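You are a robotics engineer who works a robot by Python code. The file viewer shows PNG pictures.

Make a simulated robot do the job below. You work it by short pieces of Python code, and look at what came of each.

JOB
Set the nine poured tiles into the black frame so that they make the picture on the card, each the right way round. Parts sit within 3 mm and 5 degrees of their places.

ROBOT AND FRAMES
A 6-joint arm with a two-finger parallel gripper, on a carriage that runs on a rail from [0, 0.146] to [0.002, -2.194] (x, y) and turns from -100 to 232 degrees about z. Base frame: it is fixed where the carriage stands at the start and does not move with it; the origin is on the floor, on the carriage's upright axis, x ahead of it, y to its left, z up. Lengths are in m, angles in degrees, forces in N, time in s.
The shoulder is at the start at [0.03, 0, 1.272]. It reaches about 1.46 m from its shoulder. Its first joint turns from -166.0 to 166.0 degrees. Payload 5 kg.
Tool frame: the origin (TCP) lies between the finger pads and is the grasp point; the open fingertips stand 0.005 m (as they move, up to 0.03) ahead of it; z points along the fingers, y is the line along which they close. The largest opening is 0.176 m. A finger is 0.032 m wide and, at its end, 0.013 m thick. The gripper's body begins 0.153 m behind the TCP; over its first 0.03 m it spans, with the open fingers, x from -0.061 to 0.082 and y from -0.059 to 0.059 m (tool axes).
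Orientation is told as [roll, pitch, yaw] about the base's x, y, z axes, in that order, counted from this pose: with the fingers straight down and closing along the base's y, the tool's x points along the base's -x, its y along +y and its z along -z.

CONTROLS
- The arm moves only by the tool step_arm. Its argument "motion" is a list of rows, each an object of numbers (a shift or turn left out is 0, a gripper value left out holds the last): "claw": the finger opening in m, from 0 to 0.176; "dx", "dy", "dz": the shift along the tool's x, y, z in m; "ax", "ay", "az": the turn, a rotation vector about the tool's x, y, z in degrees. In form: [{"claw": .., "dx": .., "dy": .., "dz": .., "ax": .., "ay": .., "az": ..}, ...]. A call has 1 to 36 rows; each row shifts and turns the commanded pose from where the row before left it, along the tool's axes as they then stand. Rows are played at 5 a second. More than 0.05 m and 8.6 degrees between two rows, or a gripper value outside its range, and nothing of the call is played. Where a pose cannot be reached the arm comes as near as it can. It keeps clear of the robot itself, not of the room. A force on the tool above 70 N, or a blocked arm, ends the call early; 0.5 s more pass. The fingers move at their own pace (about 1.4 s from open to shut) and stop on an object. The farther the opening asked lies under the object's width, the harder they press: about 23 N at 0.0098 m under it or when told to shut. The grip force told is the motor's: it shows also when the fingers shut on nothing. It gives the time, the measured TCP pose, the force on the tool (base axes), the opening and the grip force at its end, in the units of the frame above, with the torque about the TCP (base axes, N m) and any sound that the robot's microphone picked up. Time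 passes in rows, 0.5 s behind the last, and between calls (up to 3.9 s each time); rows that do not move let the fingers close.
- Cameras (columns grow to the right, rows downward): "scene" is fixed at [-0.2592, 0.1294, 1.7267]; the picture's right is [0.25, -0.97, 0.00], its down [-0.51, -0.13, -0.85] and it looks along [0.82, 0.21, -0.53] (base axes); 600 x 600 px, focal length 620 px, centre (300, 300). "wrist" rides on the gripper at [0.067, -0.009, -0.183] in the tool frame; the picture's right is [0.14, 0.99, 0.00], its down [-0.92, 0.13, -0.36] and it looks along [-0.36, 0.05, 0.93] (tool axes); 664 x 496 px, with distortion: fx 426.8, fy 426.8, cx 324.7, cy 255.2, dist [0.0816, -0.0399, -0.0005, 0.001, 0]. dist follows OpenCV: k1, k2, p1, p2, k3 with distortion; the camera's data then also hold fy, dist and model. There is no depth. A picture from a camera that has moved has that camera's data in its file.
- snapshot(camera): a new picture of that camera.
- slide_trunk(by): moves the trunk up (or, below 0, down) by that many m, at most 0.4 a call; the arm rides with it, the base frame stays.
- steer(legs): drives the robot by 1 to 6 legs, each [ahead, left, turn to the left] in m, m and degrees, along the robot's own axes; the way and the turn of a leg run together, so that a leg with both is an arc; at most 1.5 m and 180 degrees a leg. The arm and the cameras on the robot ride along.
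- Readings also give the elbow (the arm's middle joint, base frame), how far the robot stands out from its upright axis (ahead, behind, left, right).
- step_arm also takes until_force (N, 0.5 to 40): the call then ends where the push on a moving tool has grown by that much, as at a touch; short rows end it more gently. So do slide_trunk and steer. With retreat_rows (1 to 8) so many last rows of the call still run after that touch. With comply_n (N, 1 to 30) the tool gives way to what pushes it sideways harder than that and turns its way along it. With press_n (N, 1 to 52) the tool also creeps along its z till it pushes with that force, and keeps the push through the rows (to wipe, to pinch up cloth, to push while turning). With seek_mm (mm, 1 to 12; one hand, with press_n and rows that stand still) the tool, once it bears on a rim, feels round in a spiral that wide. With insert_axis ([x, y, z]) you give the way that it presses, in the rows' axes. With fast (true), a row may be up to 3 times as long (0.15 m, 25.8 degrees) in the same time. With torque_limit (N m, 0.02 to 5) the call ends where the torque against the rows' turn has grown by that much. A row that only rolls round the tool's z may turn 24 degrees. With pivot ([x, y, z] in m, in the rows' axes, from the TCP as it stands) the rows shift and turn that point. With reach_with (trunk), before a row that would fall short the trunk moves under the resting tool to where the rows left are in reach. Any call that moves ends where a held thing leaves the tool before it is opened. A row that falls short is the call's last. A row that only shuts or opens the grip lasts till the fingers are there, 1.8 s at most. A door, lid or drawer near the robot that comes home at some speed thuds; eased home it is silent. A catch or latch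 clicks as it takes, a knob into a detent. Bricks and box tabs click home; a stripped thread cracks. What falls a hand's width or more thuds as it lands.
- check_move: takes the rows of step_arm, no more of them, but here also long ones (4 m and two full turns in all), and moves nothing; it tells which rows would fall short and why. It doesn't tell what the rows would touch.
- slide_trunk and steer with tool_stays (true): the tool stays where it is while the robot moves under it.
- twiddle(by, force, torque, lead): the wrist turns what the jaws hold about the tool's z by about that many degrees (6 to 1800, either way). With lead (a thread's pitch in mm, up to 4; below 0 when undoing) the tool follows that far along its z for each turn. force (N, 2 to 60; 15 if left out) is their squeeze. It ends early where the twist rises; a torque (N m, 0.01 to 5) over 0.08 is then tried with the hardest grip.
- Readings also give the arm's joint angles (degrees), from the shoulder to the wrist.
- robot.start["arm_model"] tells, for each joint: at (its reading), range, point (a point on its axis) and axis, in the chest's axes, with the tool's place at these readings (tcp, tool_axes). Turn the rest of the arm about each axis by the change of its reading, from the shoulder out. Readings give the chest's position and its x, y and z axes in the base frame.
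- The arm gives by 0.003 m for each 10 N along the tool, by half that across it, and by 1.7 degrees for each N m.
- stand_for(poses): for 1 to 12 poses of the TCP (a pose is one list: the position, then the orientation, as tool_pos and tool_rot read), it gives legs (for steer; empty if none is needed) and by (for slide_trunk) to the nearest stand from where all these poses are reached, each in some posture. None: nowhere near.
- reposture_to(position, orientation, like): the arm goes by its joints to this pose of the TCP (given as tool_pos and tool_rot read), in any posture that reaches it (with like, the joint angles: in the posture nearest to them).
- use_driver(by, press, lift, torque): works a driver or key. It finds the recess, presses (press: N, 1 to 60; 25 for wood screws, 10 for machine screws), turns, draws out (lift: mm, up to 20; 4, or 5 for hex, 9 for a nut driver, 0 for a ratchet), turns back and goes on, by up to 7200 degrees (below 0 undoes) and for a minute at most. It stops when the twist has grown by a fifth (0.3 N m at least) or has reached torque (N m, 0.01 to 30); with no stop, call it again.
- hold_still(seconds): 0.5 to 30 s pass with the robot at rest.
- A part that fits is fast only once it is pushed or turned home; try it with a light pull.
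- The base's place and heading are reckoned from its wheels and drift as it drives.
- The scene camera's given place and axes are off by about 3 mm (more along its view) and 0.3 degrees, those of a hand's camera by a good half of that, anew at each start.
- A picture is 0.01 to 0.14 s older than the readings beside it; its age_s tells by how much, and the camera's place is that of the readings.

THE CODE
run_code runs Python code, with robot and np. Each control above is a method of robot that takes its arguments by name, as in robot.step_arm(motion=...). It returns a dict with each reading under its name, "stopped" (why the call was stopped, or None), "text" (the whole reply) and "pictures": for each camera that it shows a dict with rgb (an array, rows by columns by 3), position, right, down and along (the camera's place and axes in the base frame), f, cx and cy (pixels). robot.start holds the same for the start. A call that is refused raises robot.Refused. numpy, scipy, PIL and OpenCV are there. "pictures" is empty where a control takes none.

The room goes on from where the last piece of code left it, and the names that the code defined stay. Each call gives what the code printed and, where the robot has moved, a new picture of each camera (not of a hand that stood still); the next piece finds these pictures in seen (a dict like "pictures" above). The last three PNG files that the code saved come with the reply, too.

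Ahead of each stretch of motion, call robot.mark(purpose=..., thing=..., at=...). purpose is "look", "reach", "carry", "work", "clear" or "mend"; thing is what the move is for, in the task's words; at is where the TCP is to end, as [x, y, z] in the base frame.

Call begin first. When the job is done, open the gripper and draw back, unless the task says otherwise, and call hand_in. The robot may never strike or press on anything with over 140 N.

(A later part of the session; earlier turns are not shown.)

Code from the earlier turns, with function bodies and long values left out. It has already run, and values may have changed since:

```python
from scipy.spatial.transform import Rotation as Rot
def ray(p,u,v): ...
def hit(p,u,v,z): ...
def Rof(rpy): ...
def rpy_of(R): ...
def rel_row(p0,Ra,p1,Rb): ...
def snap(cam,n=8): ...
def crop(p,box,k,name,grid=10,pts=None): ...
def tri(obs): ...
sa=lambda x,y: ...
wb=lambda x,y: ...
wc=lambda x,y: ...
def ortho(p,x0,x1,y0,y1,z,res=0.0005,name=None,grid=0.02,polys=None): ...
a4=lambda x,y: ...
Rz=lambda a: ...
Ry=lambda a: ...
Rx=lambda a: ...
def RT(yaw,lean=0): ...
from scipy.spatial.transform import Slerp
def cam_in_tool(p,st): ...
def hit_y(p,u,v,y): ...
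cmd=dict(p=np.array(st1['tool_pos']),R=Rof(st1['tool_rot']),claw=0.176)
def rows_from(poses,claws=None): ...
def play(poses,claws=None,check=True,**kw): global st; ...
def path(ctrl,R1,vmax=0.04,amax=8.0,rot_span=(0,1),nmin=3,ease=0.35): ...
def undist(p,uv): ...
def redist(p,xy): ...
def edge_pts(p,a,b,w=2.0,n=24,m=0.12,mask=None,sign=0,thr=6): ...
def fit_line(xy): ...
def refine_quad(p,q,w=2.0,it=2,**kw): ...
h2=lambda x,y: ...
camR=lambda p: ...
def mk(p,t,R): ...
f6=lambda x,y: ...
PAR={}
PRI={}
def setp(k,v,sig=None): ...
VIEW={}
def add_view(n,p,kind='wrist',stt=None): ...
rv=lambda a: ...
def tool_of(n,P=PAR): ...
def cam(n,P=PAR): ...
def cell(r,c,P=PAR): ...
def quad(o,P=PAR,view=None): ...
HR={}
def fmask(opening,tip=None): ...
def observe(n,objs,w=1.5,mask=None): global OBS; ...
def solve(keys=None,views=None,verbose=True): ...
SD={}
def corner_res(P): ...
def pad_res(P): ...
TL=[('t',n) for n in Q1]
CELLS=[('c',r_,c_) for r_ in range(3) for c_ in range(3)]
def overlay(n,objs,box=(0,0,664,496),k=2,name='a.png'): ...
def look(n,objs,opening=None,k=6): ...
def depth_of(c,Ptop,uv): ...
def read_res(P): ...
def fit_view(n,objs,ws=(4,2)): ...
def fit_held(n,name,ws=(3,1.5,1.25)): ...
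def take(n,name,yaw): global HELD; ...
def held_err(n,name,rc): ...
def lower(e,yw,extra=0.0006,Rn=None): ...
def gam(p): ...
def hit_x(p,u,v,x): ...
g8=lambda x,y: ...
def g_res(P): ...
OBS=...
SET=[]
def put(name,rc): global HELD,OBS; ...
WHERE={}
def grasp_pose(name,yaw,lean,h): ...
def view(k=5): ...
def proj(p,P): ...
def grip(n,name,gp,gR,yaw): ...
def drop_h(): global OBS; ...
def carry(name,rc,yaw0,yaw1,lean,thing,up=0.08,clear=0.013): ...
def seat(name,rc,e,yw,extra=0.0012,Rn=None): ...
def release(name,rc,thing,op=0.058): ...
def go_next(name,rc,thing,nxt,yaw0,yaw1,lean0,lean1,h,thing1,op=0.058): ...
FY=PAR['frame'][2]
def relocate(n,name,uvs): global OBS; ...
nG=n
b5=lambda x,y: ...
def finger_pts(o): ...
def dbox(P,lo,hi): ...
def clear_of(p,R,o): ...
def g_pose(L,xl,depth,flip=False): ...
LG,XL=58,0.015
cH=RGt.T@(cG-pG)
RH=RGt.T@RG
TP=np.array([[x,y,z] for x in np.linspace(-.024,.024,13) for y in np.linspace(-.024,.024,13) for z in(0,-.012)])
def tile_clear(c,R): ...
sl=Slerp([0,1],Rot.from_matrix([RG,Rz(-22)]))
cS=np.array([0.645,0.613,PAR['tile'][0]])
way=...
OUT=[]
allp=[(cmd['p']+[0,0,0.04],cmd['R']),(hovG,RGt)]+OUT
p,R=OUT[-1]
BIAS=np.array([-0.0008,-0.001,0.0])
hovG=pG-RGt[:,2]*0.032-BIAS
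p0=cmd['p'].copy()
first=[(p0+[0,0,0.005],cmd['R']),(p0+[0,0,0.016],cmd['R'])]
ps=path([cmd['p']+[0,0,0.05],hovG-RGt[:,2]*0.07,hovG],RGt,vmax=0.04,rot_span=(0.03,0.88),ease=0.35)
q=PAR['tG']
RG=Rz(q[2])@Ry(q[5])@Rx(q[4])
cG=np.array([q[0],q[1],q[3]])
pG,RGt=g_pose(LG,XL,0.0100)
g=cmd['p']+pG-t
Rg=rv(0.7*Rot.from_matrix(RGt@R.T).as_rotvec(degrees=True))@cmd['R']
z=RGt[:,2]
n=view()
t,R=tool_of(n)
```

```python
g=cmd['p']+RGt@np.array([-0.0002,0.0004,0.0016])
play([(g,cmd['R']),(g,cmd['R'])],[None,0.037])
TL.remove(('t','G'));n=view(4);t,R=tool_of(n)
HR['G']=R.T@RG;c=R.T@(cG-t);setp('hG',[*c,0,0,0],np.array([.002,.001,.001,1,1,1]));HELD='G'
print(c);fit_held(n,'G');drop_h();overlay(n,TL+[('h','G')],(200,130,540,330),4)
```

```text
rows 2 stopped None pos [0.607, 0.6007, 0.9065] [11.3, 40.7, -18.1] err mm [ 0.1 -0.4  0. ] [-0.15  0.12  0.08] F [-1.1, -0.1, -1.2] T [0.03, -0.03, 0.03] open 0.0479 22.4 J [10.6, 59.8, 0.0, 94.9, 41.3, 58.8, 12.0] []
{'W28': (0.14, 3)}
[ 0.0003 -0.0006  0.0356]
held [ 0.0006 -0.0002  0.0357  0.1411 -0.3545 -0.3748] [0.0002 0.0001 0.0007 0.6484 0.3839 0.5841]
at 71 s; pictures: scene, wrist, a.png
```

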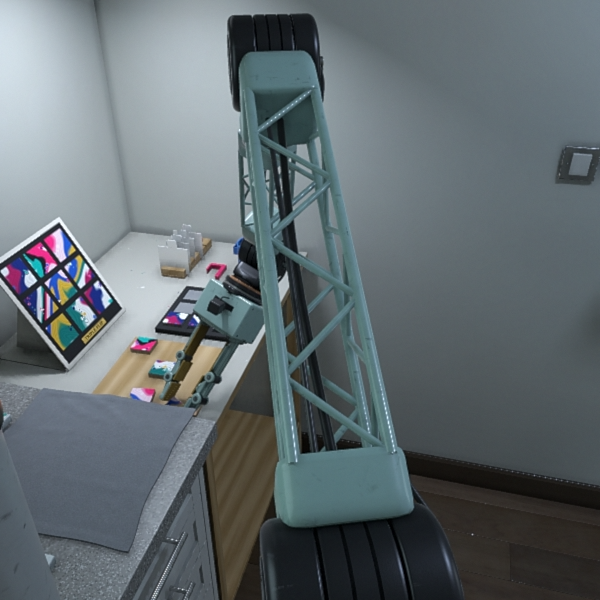

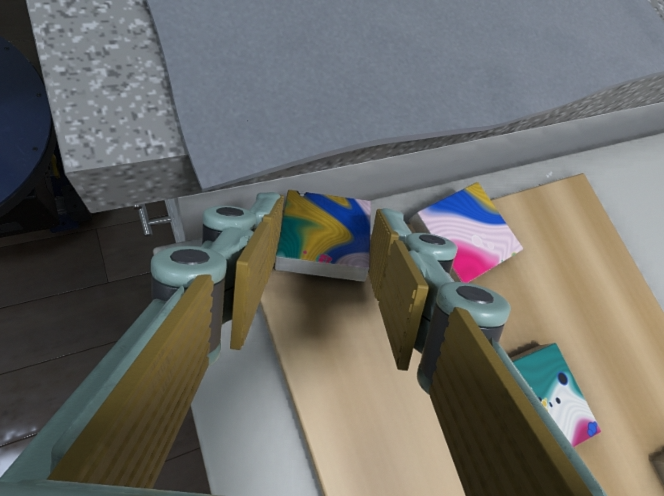

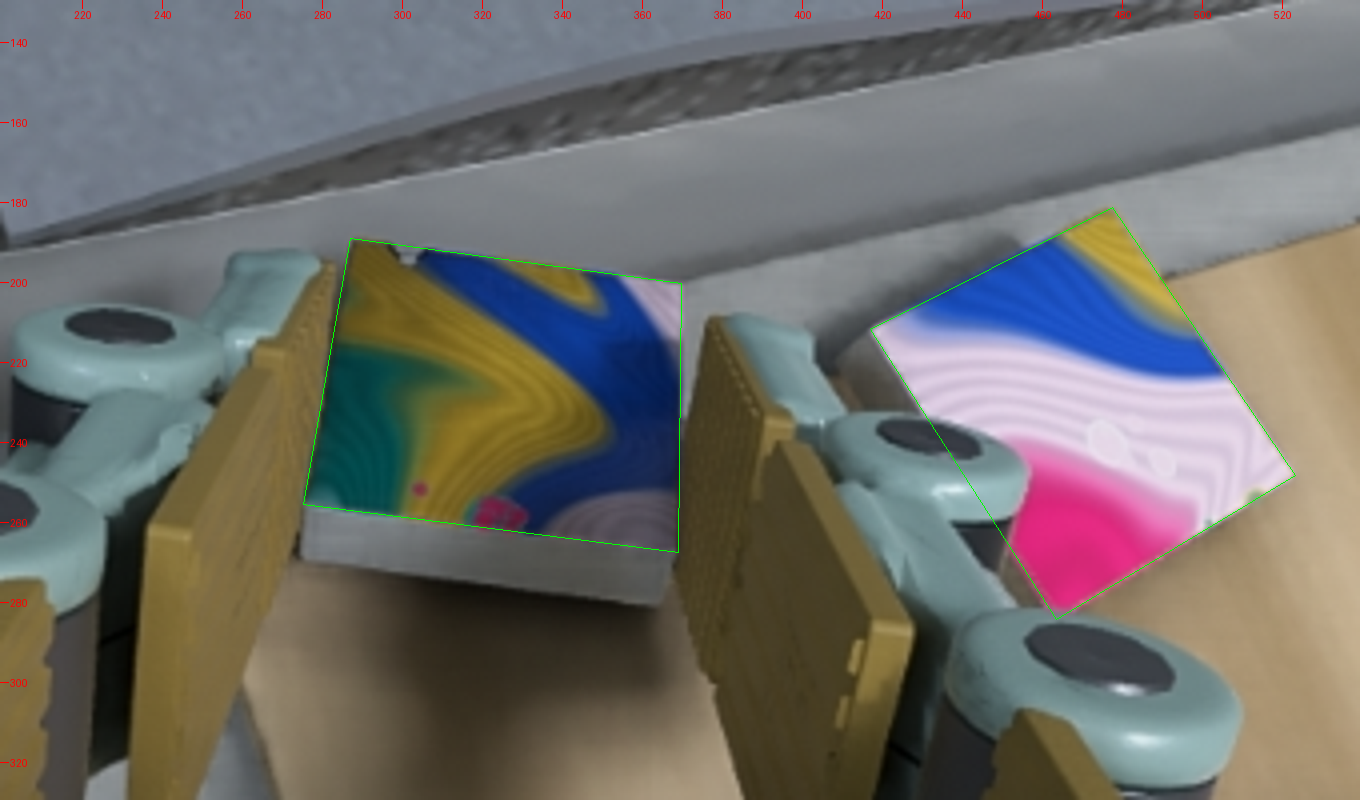

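```python
cH=PAR['hG'][:3].copy();RH=HR['G'].copy();off=cmd['p']-t
sl=Slerp([0,1],Rot.from_matrix([RG,Rz(-20)]));cS=np.array([0.650,0.614,PAR['tile'][0]])
way=[(cG+[0.002,0,0.004],0),(cG+[0.009,0,0.011],0.04),(cG+[0.021,0,0.017],0.26),(cG+[0.037,0,0.018],0.56),(cS+[-0.011,0,0.012],0.84),(cS+[-0.002,0,0.006],1),(cS+[0,0,0.002],1)]
OUT=[]
for c_,a in way:
    Rt=sl(a).as_matrix();R=Rt@RH.T;p=c_-R@cH;OUT.append((p+off,R));print(tile_clear(c_,Rt),clear_of(p,R,0.048))
robot.mark(purpose="carry",thing="centre tile, onto the board for a new grip",at=[float(x) for x in OUT[-1][0]-[0,0,0.002]])
play(OUT)
n=view(4);fit_held(n,'G');drop_h();print(quad(('h','G'),view=n));overlay(n,TL+[('h','G')])
```

```text
[30.4  7.3  4.1  3.1] [ 7.4 14.  11.3  4.  28.7]
[25.8 14.2  9.1  7.6] [ 9.5 21.3 18.4  8.9 33.1]
[21.7 25.8 17.  11. ] [19.1 34.9 24.6 15.1 36.5]
[29.2 41.7 20.9 11.5] [37.4 53.2 25.9 16.4 37.8]
[43.4 57.  19.7 10.2] [54.9 70.8 22.1 12.6 39.8]
[53.6 66.2 15.3  5.8] [65.5 81.3 16.2  6.7 40.6]
[57.1 68.2 11.3  1.8] [67.9 83.3 12.2  2.7 39.8]
rows 7 stopped None pos [0.6799, 0.6012, 0.9027] [0.0, 58.1, -20.0] err mm [ 1.  -2.3  0.3] [-0.08 -0.06  0.01] F [1.1, -0.8, -1.0] T [0.05, 0.06, 0.01] open 0.0479 22.9 J [12.2, 74.5, 0.0, 64.1, 33.6, 91.8, 25.5] []
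{'W29': (0.18, 6)}
held [ 0.0004 -0.      0.036  -0.2207 -0.0825  0.012 ] [0.0002 0.0001 0.0007 0.6483 0.3996 0.5519]
[[0.6362 0.6429 0.8847]
 [0.6198 0.5983 0.8846]
 [0.6644 0.5819 0.8848]
 [0.6808 0.6265 0.8848]]
at 73 s; pictures: scene, wrist, a.png
```

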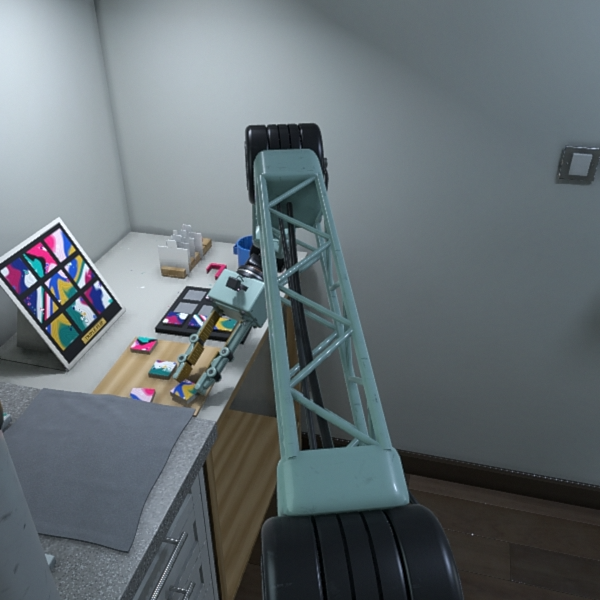

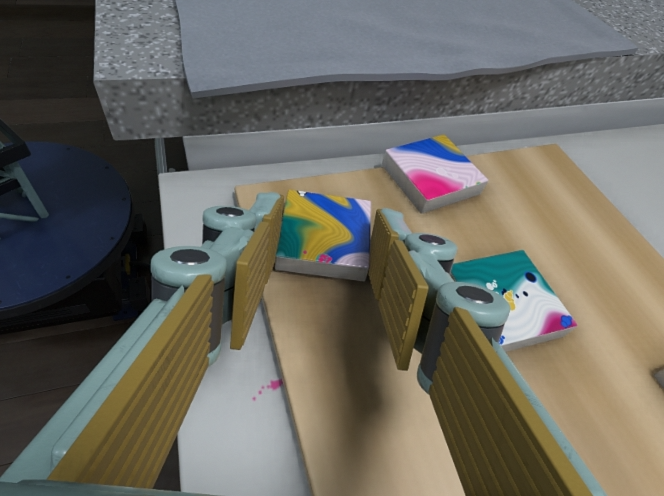

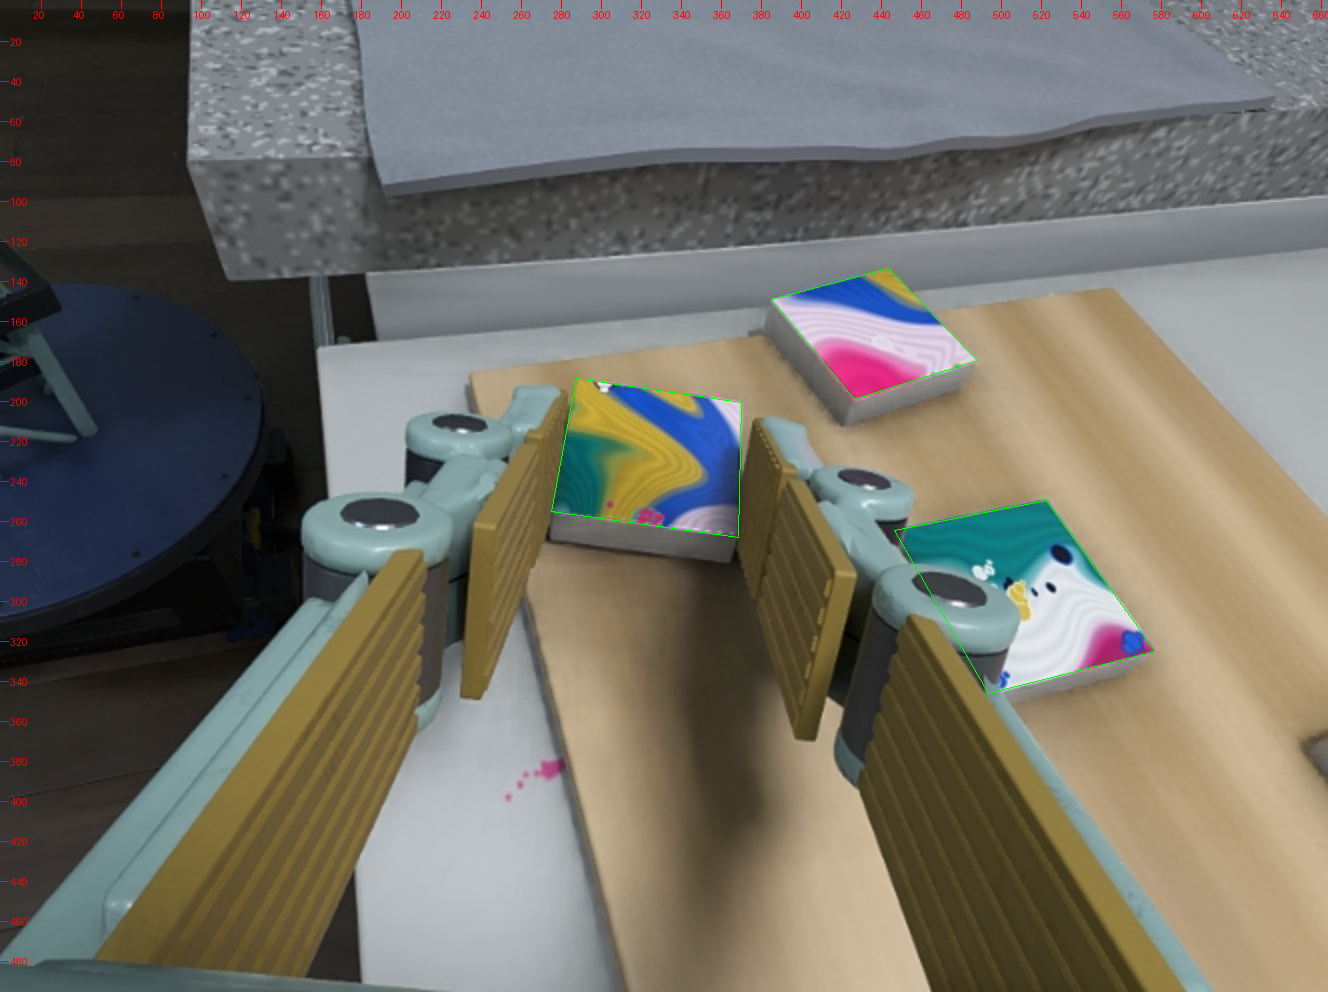

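```python
Q=quad(('h','G'),view=n);cS=Q.mean(0);d=Q[2]+Q[3]-Q[0]-Q[1];yG=float(np.degrees(np.arctan2(d[1],d[0])));t,R=tool_of(n);off=cmd['p']-t
g=cmd['p']-[0,0,0.0024]
play([(g,cmd['R']),(g,cmd['R'])],[None,0.060]);HELD=None
PAR['tGo']=PAR['tG'];PRI['tGo']=PRI['tG'];EXTRA=[pad_res,read_res];PAR.pop('hG')
OBS=[(b[0],('t','Go'),b[2],b[3],('t','Go')) if b[4]==('t','G') else b for b in OBS]
setp('tG',[cS[0],cS[1],yG],np.array([.02,.02,10]));TL.append(('t','G'));cS[2]=PAR['tile'][0]
gp,gR=grasp_pose('G',yG,0,0.023)
robot.mark(purpose="reach",thing="centre tile",at=[float(x) for x in gp])
ps=[];N=9
for i in range(1,N+1):
    a=i/N;a=a-0.25*np.sin(2*np.pi*a)/(2*np.pi);R=RT(yG,-58*(1-a));zl=-0.0108+0.014*min(1,i/3)
    p=cS+Rz(yG)@np.array([0.0138+0.0022*a,0,zl])-R@np.array([-0.016,0,0.030]);ps.append((p+off*(1-a)-BIAS*a,R))
print(np.min([clear_of(p,R,0.06) for p,R in ps],0))
play(ps)
TL.remove(('t','G'));n=view();TL.append(('t','G'))
for w in(4,1.5):observe(n,[('t','G')],w,mask=np.zeros((496,664),np.uint8));solve(['tG'],[n])
gp,gR=grasp_pose('G',PAR['tG'][2],0,0.023);t,R=tool_of(n);print(PAR['tG'],'to grasp',(gp-t)*1000);overlay(n,TL+CELLS+SET)
```

```text
rows 2 stopped None pos [0.6786, 0.6013, 0.9008] [0.0, 58.2, -19.9] err mm [-0.3 -2.2  0.8] [-0.05  0.03  0.11] F [-0.7, -0.2, 0.0] T [-0.01, -0.01, -0.02] open 0.0602 0.0 J [12.2, 74.6, 0.0, 64.1, 33.5, 91.6, 25.4] []
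[47.1 65.7 14.2  4.7 23.2]
rows 9 stopped None pos [0.6512, 0.6127, 0.9156] [-0.1, 0.0, -20.1] err mm [ 0.1 -0.7  0.6] [-0.09  0.03  0.07] F [-0.3, 0.2, -0.5] T [0.01, -0.06, -0.02] open 0.0602 0.1 J [-3.1, 50.3, 0.0, 104.0, 0.1, 25.9, 56.0] []
{'W30': (0.25, 7)}
{'W30': (0.34, 11)}
{'W30': (0.34, 11)}
[  0.6493   0.6127 -21.2039] to grasp [ -0.8209  -0.3554 -10.877 ]
at 76 s; pictures: scene, wrist, a.png
```

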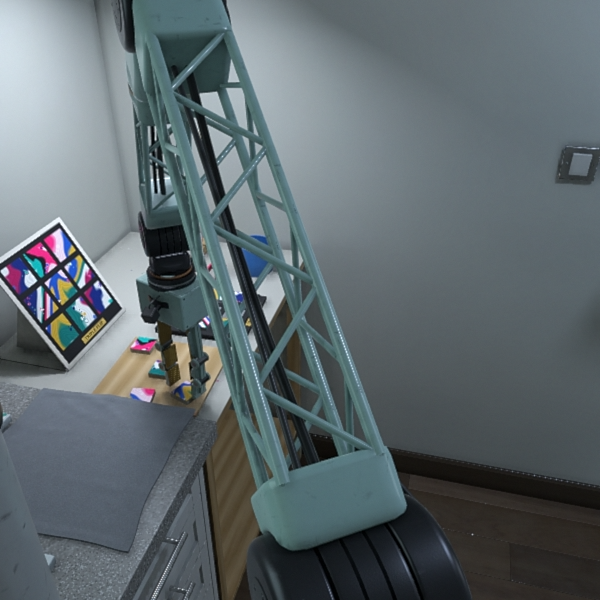

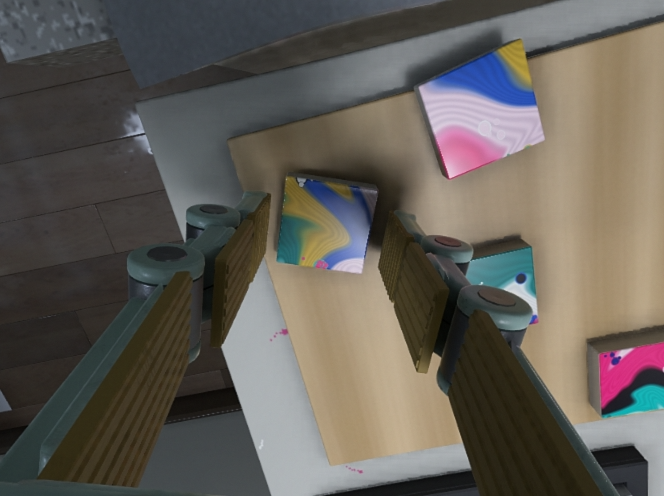

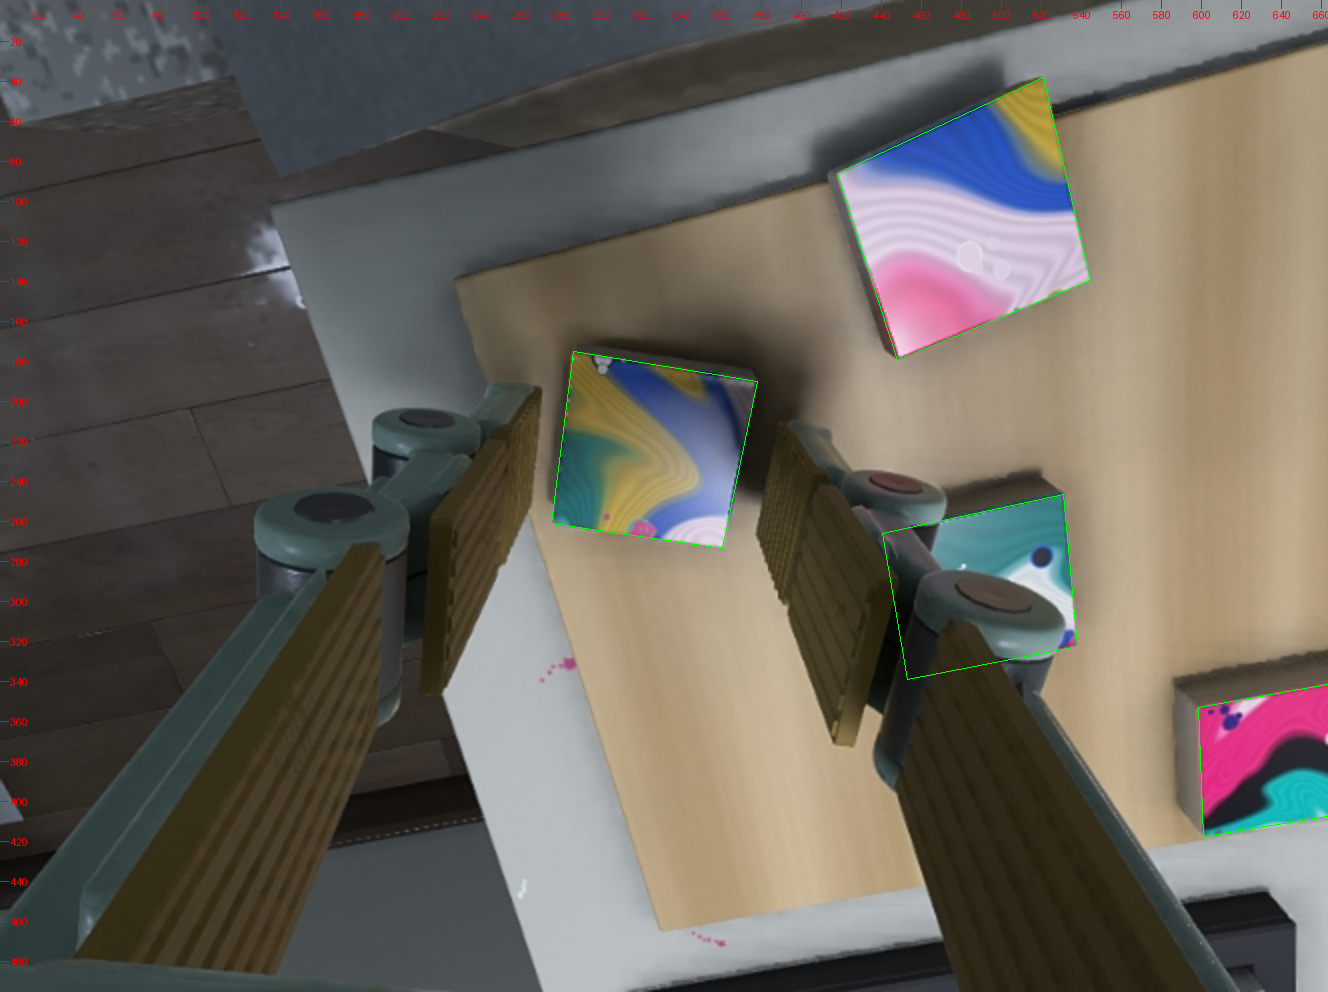

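```python
n=grip(n,'G',gp,gR,PAR['tG'][2])
BIAS=np.array([-0.0006,-0.0013,0.0])
n,e,yw=carry('G',(1,1),PAR['tG'][2],FY,0,"centre tile",up=0.07)
```

```text
rows 4 stopped None pos [0.6506, 0.6126, 0.9045] [0.0, 0.2, -20.5] err mm [ 0.4 -0.4  0.4] [0.02 0.21 0.36] F [-0.9, -0.5, 0.7] T [0.0, 0.0, -0.03] open 0.0481 22.4 J [-3.1, 51.1, 0.0, 103.9, 0.1, 25.1, 56.5] []
{'W31': (0.38, 7)}
held [ 0.0009 -0.0001  0.0227 -0.0023  0.0093  0.0073] [0.0001 0.0001 0.0003 0.1494 0.1479 0.2842]
rows 16 stopped None pos [0.9609, 0.6856, 0.9212] [-0.2, 0.0, 1.6] err mm [-0.7 -1.   0.8] [-0.2  -0.01 -0.15] F [0.5, -0.2, -0.8] T [0.0, 0.04, -0.01] open 0.0481 22.0 J [3.4, 72.7, 0.0, 43.7, -0.2, 63.7, 28.0] []
{'W32': (0.26, 21)}
held [ 0.0008 -0.0001  0.0226  0.0021 -0.0212 -0.235 ] [0.0001 0.0001 0.0003 0.1495 0.1479 0.2893]
tile bottom - pocket floor mm [ 0.3   0.27 13.49] yaw -0.6 normal [-0.003  0.004  1.   ] tool-cmd [-0.4 -0.9  0.2]
at 81 s; pictures: scene, wrist, a.png
```

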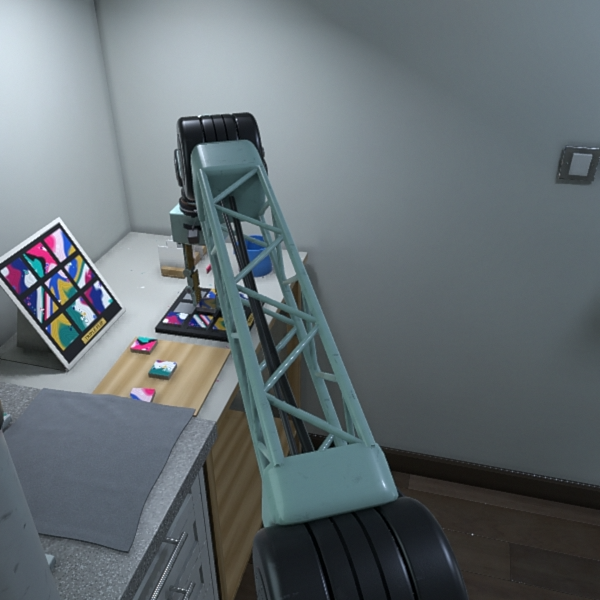

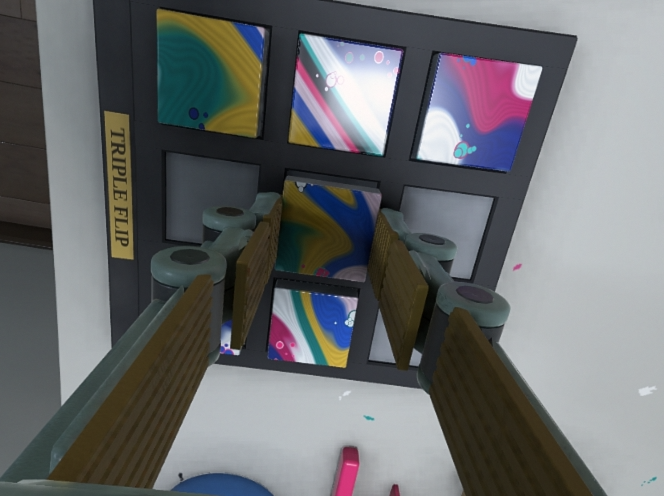

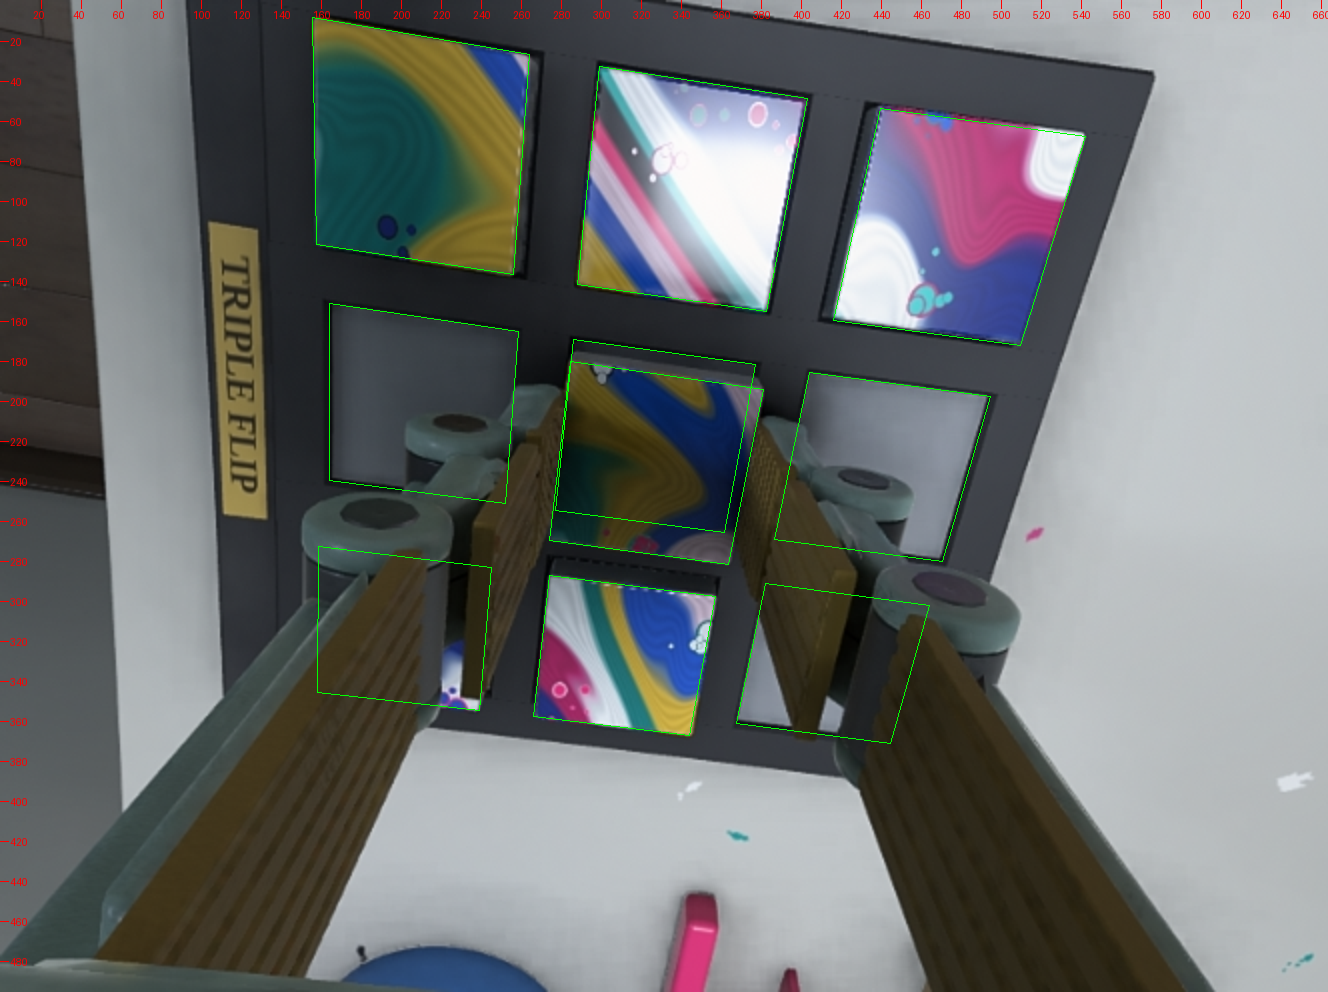

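```python
def refit_set(n):
    vs=[v for v in VIEW if any(b[0]==v and b[4][0]=='s' for b in OBS)]
    solve(['s'+o[1] for o in SET]+['setz']+['v'+v for v in vs[-6:]],vs,False)
    for o in SET:print(o[1],((PAR['s'+o[1]][:2]-cell(*WHERE[o[1]])[:2])*1000).round(2),round(PAR['s'+o[1]][2]-FY,2))
    print('setz',PAR['setz'])
refit_set(n);e,yw=held_err(n,'G',(1,1))
n,e,yw=seat('G',(1,1),e,yw,extra=0.0006)
```

```text
F [ 0.02 -0.57] -0.0
I [0.23 0.26] 0.2
B [-0.44 -0.32] -0.06
A [-0.08 -0.03] -0.67
D [ 0.06 -0.09] -0.41
setz [0.8854]
tile bottom - pocket floor mm [ 0.31  0.23 13.51] yaw -0.56 normal [-0.003  0.004  1.   ] tool-cmd [-0.4 -1.   0.2]
rows 4 stopped None pos [0.9609, 0.6858, 0.9065] [-0.2, -0.1, 2.1] err mm [-0.4 -0.6  0.2] [-0.2  -0.11 -0.04] F [1.9, -1.4, 2.4] T [0.06, -0.09, -0.03] open 0.0481 22.6 J [3.4, 73.5, 0.0, 43.4, -0.2, 63.1, 27.5] []
{'W33': (0.27, 21)}
held [ 0.001  -0.0001  0.0225 -0.0015 -0.042  -0.1718] [0.0001 0.0001 0.0003 0.1496 0.148  0.294 ]
tile bottom - pocket floor mm [0.52 0.7  0.19] yaw -0.17 normal [-0.006  0.003  1.   ] tool-cmd [ 0.2 -0.3  1. ]
at 82 s; pictures: scene, wrist, a.png
```

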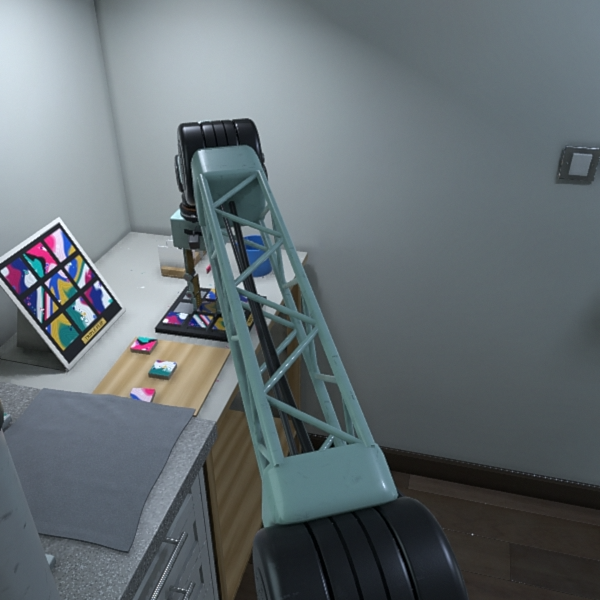

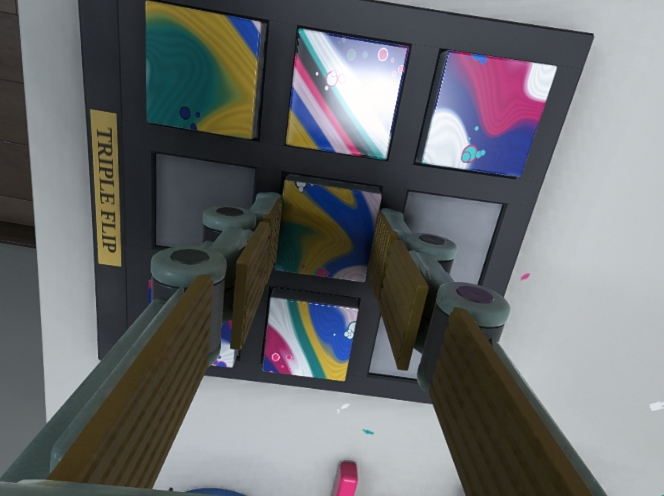

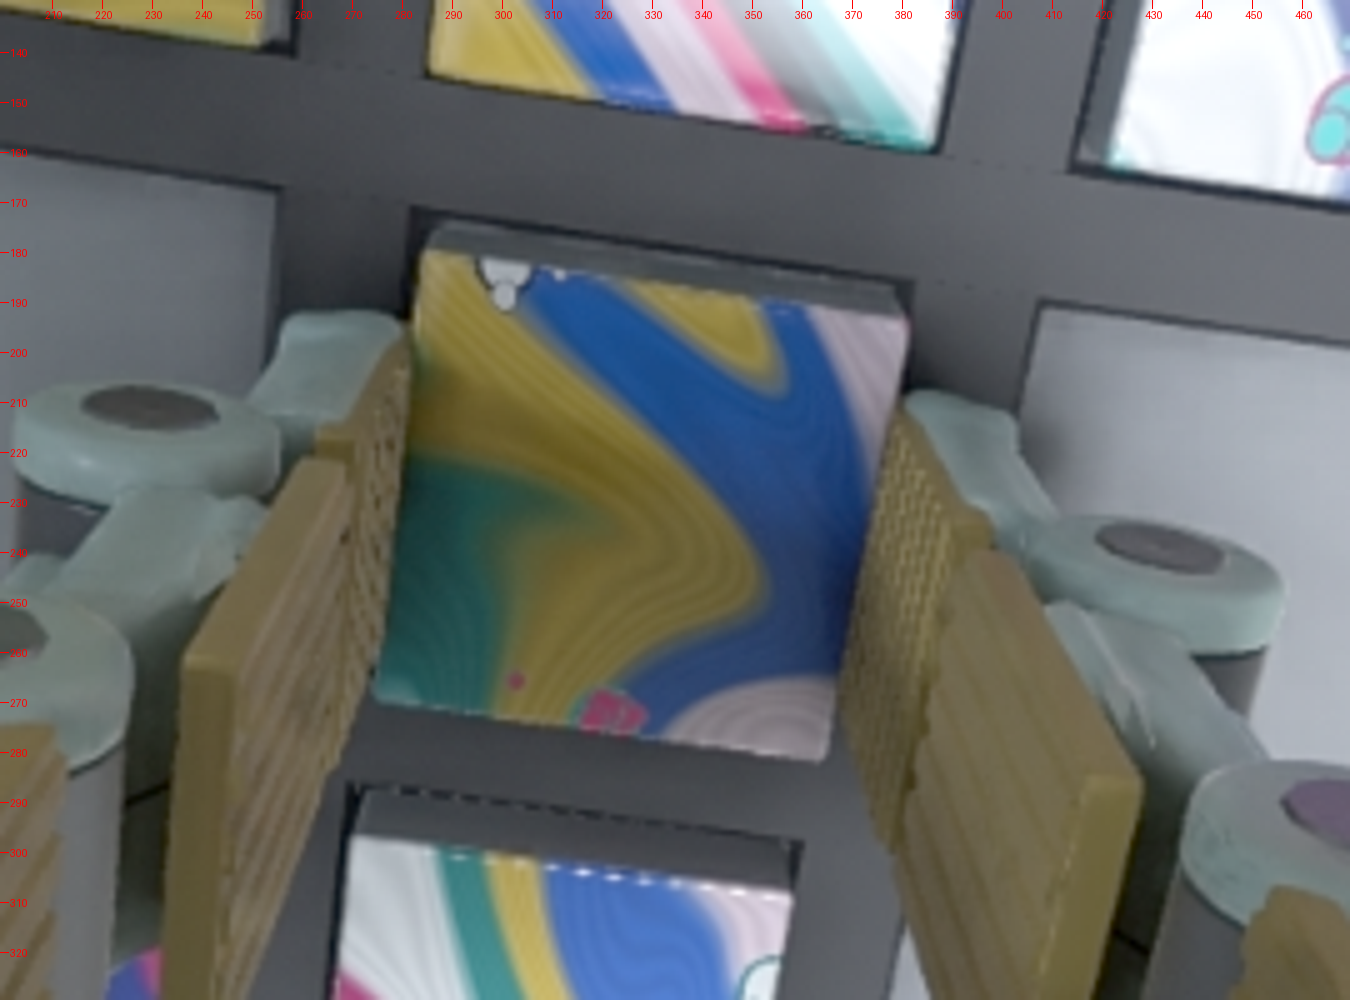

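```python
BIAS=np.array([-0.0006,-0.001,0.0])
n,gp,gR=go_next('G',(1,1),"centre tile",'H',FY,PAR['tH'][2],0,-11,0.0243,"pink tile")
t,R=tool_of(n);print(clear_of(gp,gR,0.058))
```

```text
rows 1 stopped None pos [0.9612, 0.6871, 0.9054] [-0.2, -0.1, 2.1] err mm [-0.1  0.7 -0.9] [-0.2  -0.11 -0.04] F [-0.4, -0.9, -0.7] T [0.02, -0.02, 0.01] open 0.0579 0.1 J [3.4, 73.5, 0.0, 43.5, -0.2, 63.0, 27.5] []
rows 19 stopped None pos [0.6144, 0.6969, 0.9287] [-0.3, 11.1, 11.5] err mm [-0.9 -2.4  1. ] [-0.31  0.04  0.11] F [0.0, 0.3, 0.1] T [0.02, -0.03, -0.02] open 0.0579 0.0 J [-7.5, 54.0, 0.0, 91.5, 7.1, 44.6, 23.4] []
{'W34': (0.48, 8)}
to grasp [  0.1776   0.0262 -22.8371] [ 0.3208  0.0348 -0.0517]
[24.  34.3 12.7  3.2  5. ]
at 87 s; pictures: scene, wrist, a.png
```

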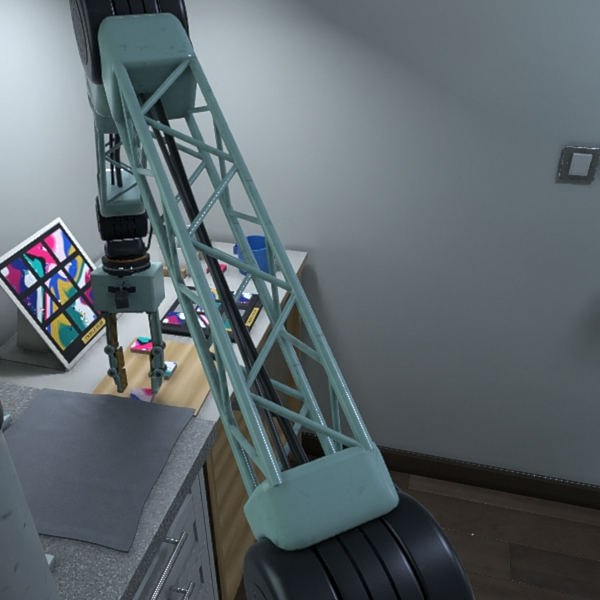

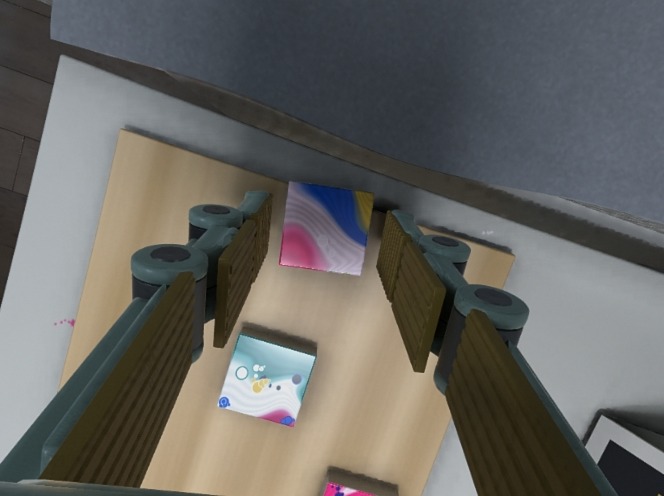

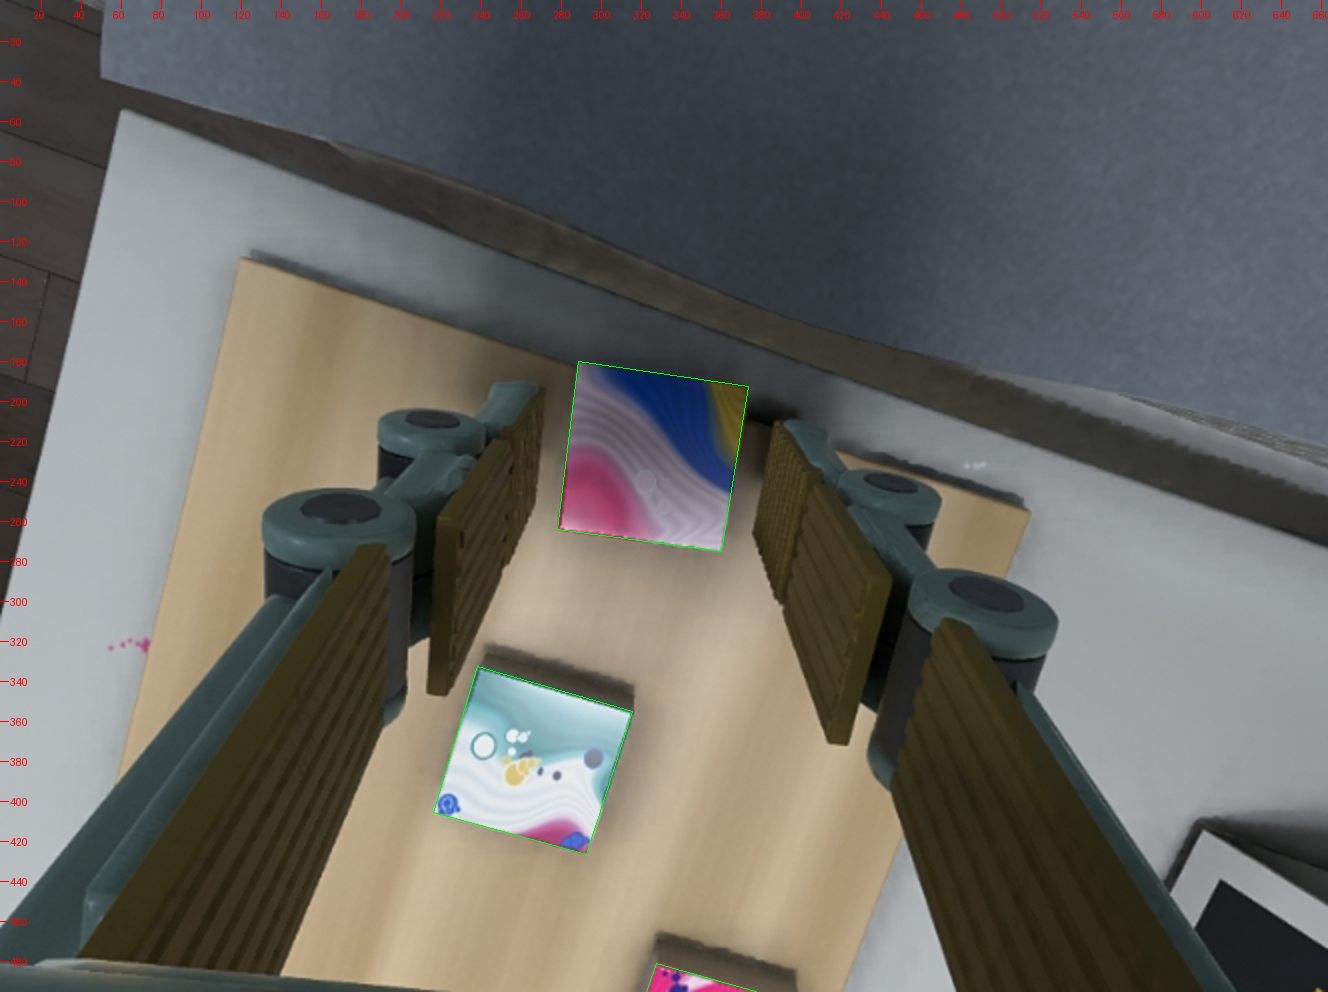

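```python
n=grip(n,'H',gp,gR,PAR['tH'][2])
overlay(n,TL+[('h','H')],(200,130,470,330),5)
```

```text
rows 4 stopped None pos [0.6134, 0.7001, 0.9048] [0.1, 11.2, 11.6] err mm [-2.   0.8 -0. ] [-0.17  0.19  0.17] F [-0.7, 0.6, -0.3] T [0.01, -0.01, 0.0] open 0.048 22.3 J [-7.4, 55.6, 0.0, 91.5, 8.0, 43.0, 22.4] []
{'W35': (0.58, 3)}
held [ 0.0003 -0.0001  0.0233  0.0015  0.011  -0.0507] [0.0001 0.0001 0.0003 0.1497 0.1497 0.2994]
at 88 s; pictures: scene, wrist, a.png
```

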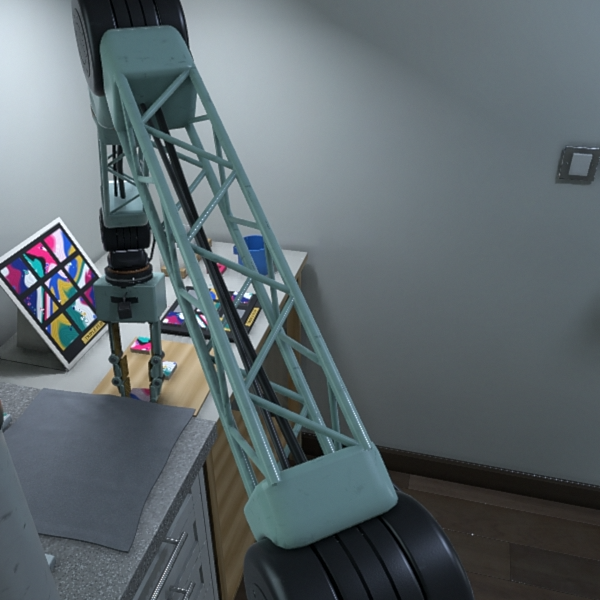

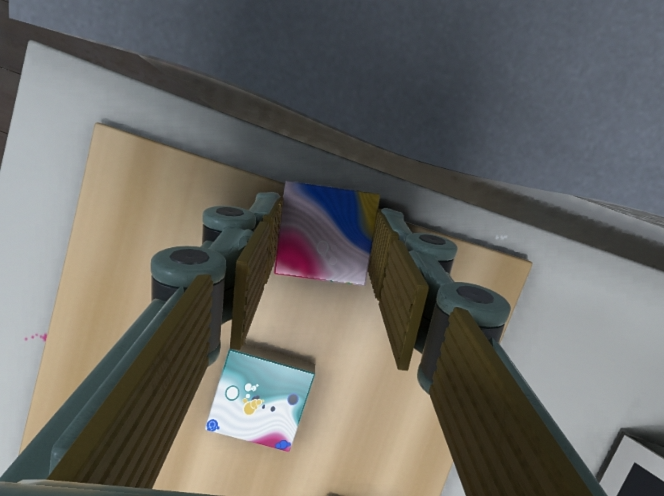

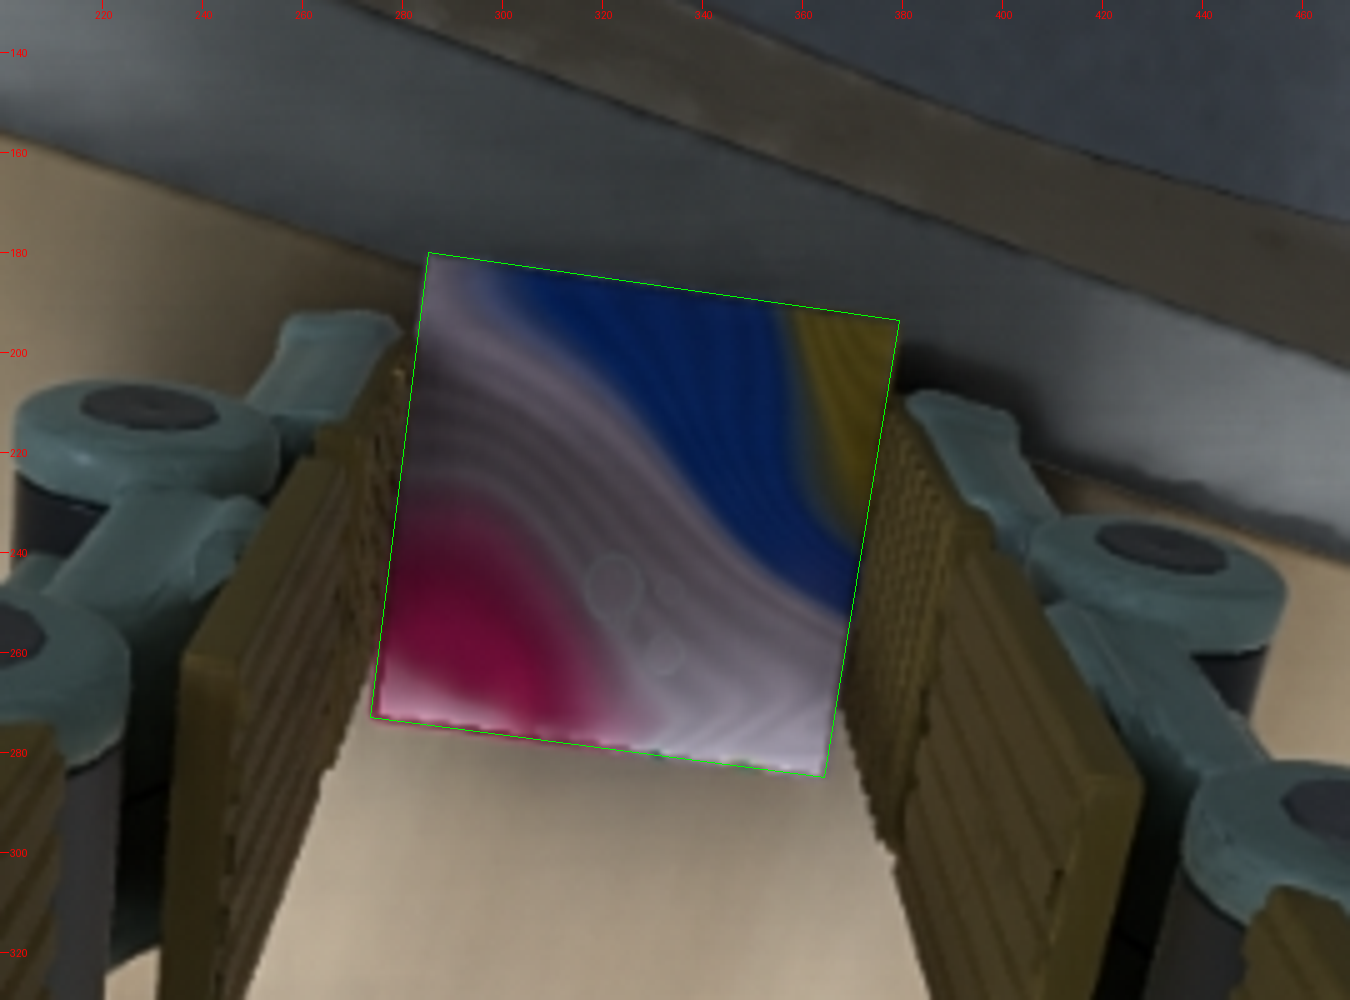

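```python
BIAS=np.array([-0.0004,-0.0010,0.0])
n,e,yw=carry('H',(0,2),PAR['tH'][2],FY+180,-11,"pink tile",up=0.08,clear=0.015)
```

```text
rows 29 stopped None pos [1.0168, 0.751, 0.9222] [0.1, 11.0, -178.4] err mm [-0.9 -0.7 -0.4] [-0.1  -0.   -0.16] F [-0.1, -0.7, -0.3] T [0.01, -0.01, 0.01] open 0.048 23.1 J [0.4, 77.4, 0.0, 32.7, -6.5, 60.6, -146.4] []
{'W36': (0.22, 18)}
held [-0.0006 -0.0004  0.0235  0.0056  0.0196 -0.1304] [0.0001 0.0001 0.0003 0.1496 0.1496 0.3069]
tile bottom - pocket floor mm [-1.75 -0.25 14.99] yaw -0.29 normal [0.005 0.002 1.   ] tool-cmd [-1.2 -1.4  0.1]
at 95 s; pictures: scene, wrist, a.png
```

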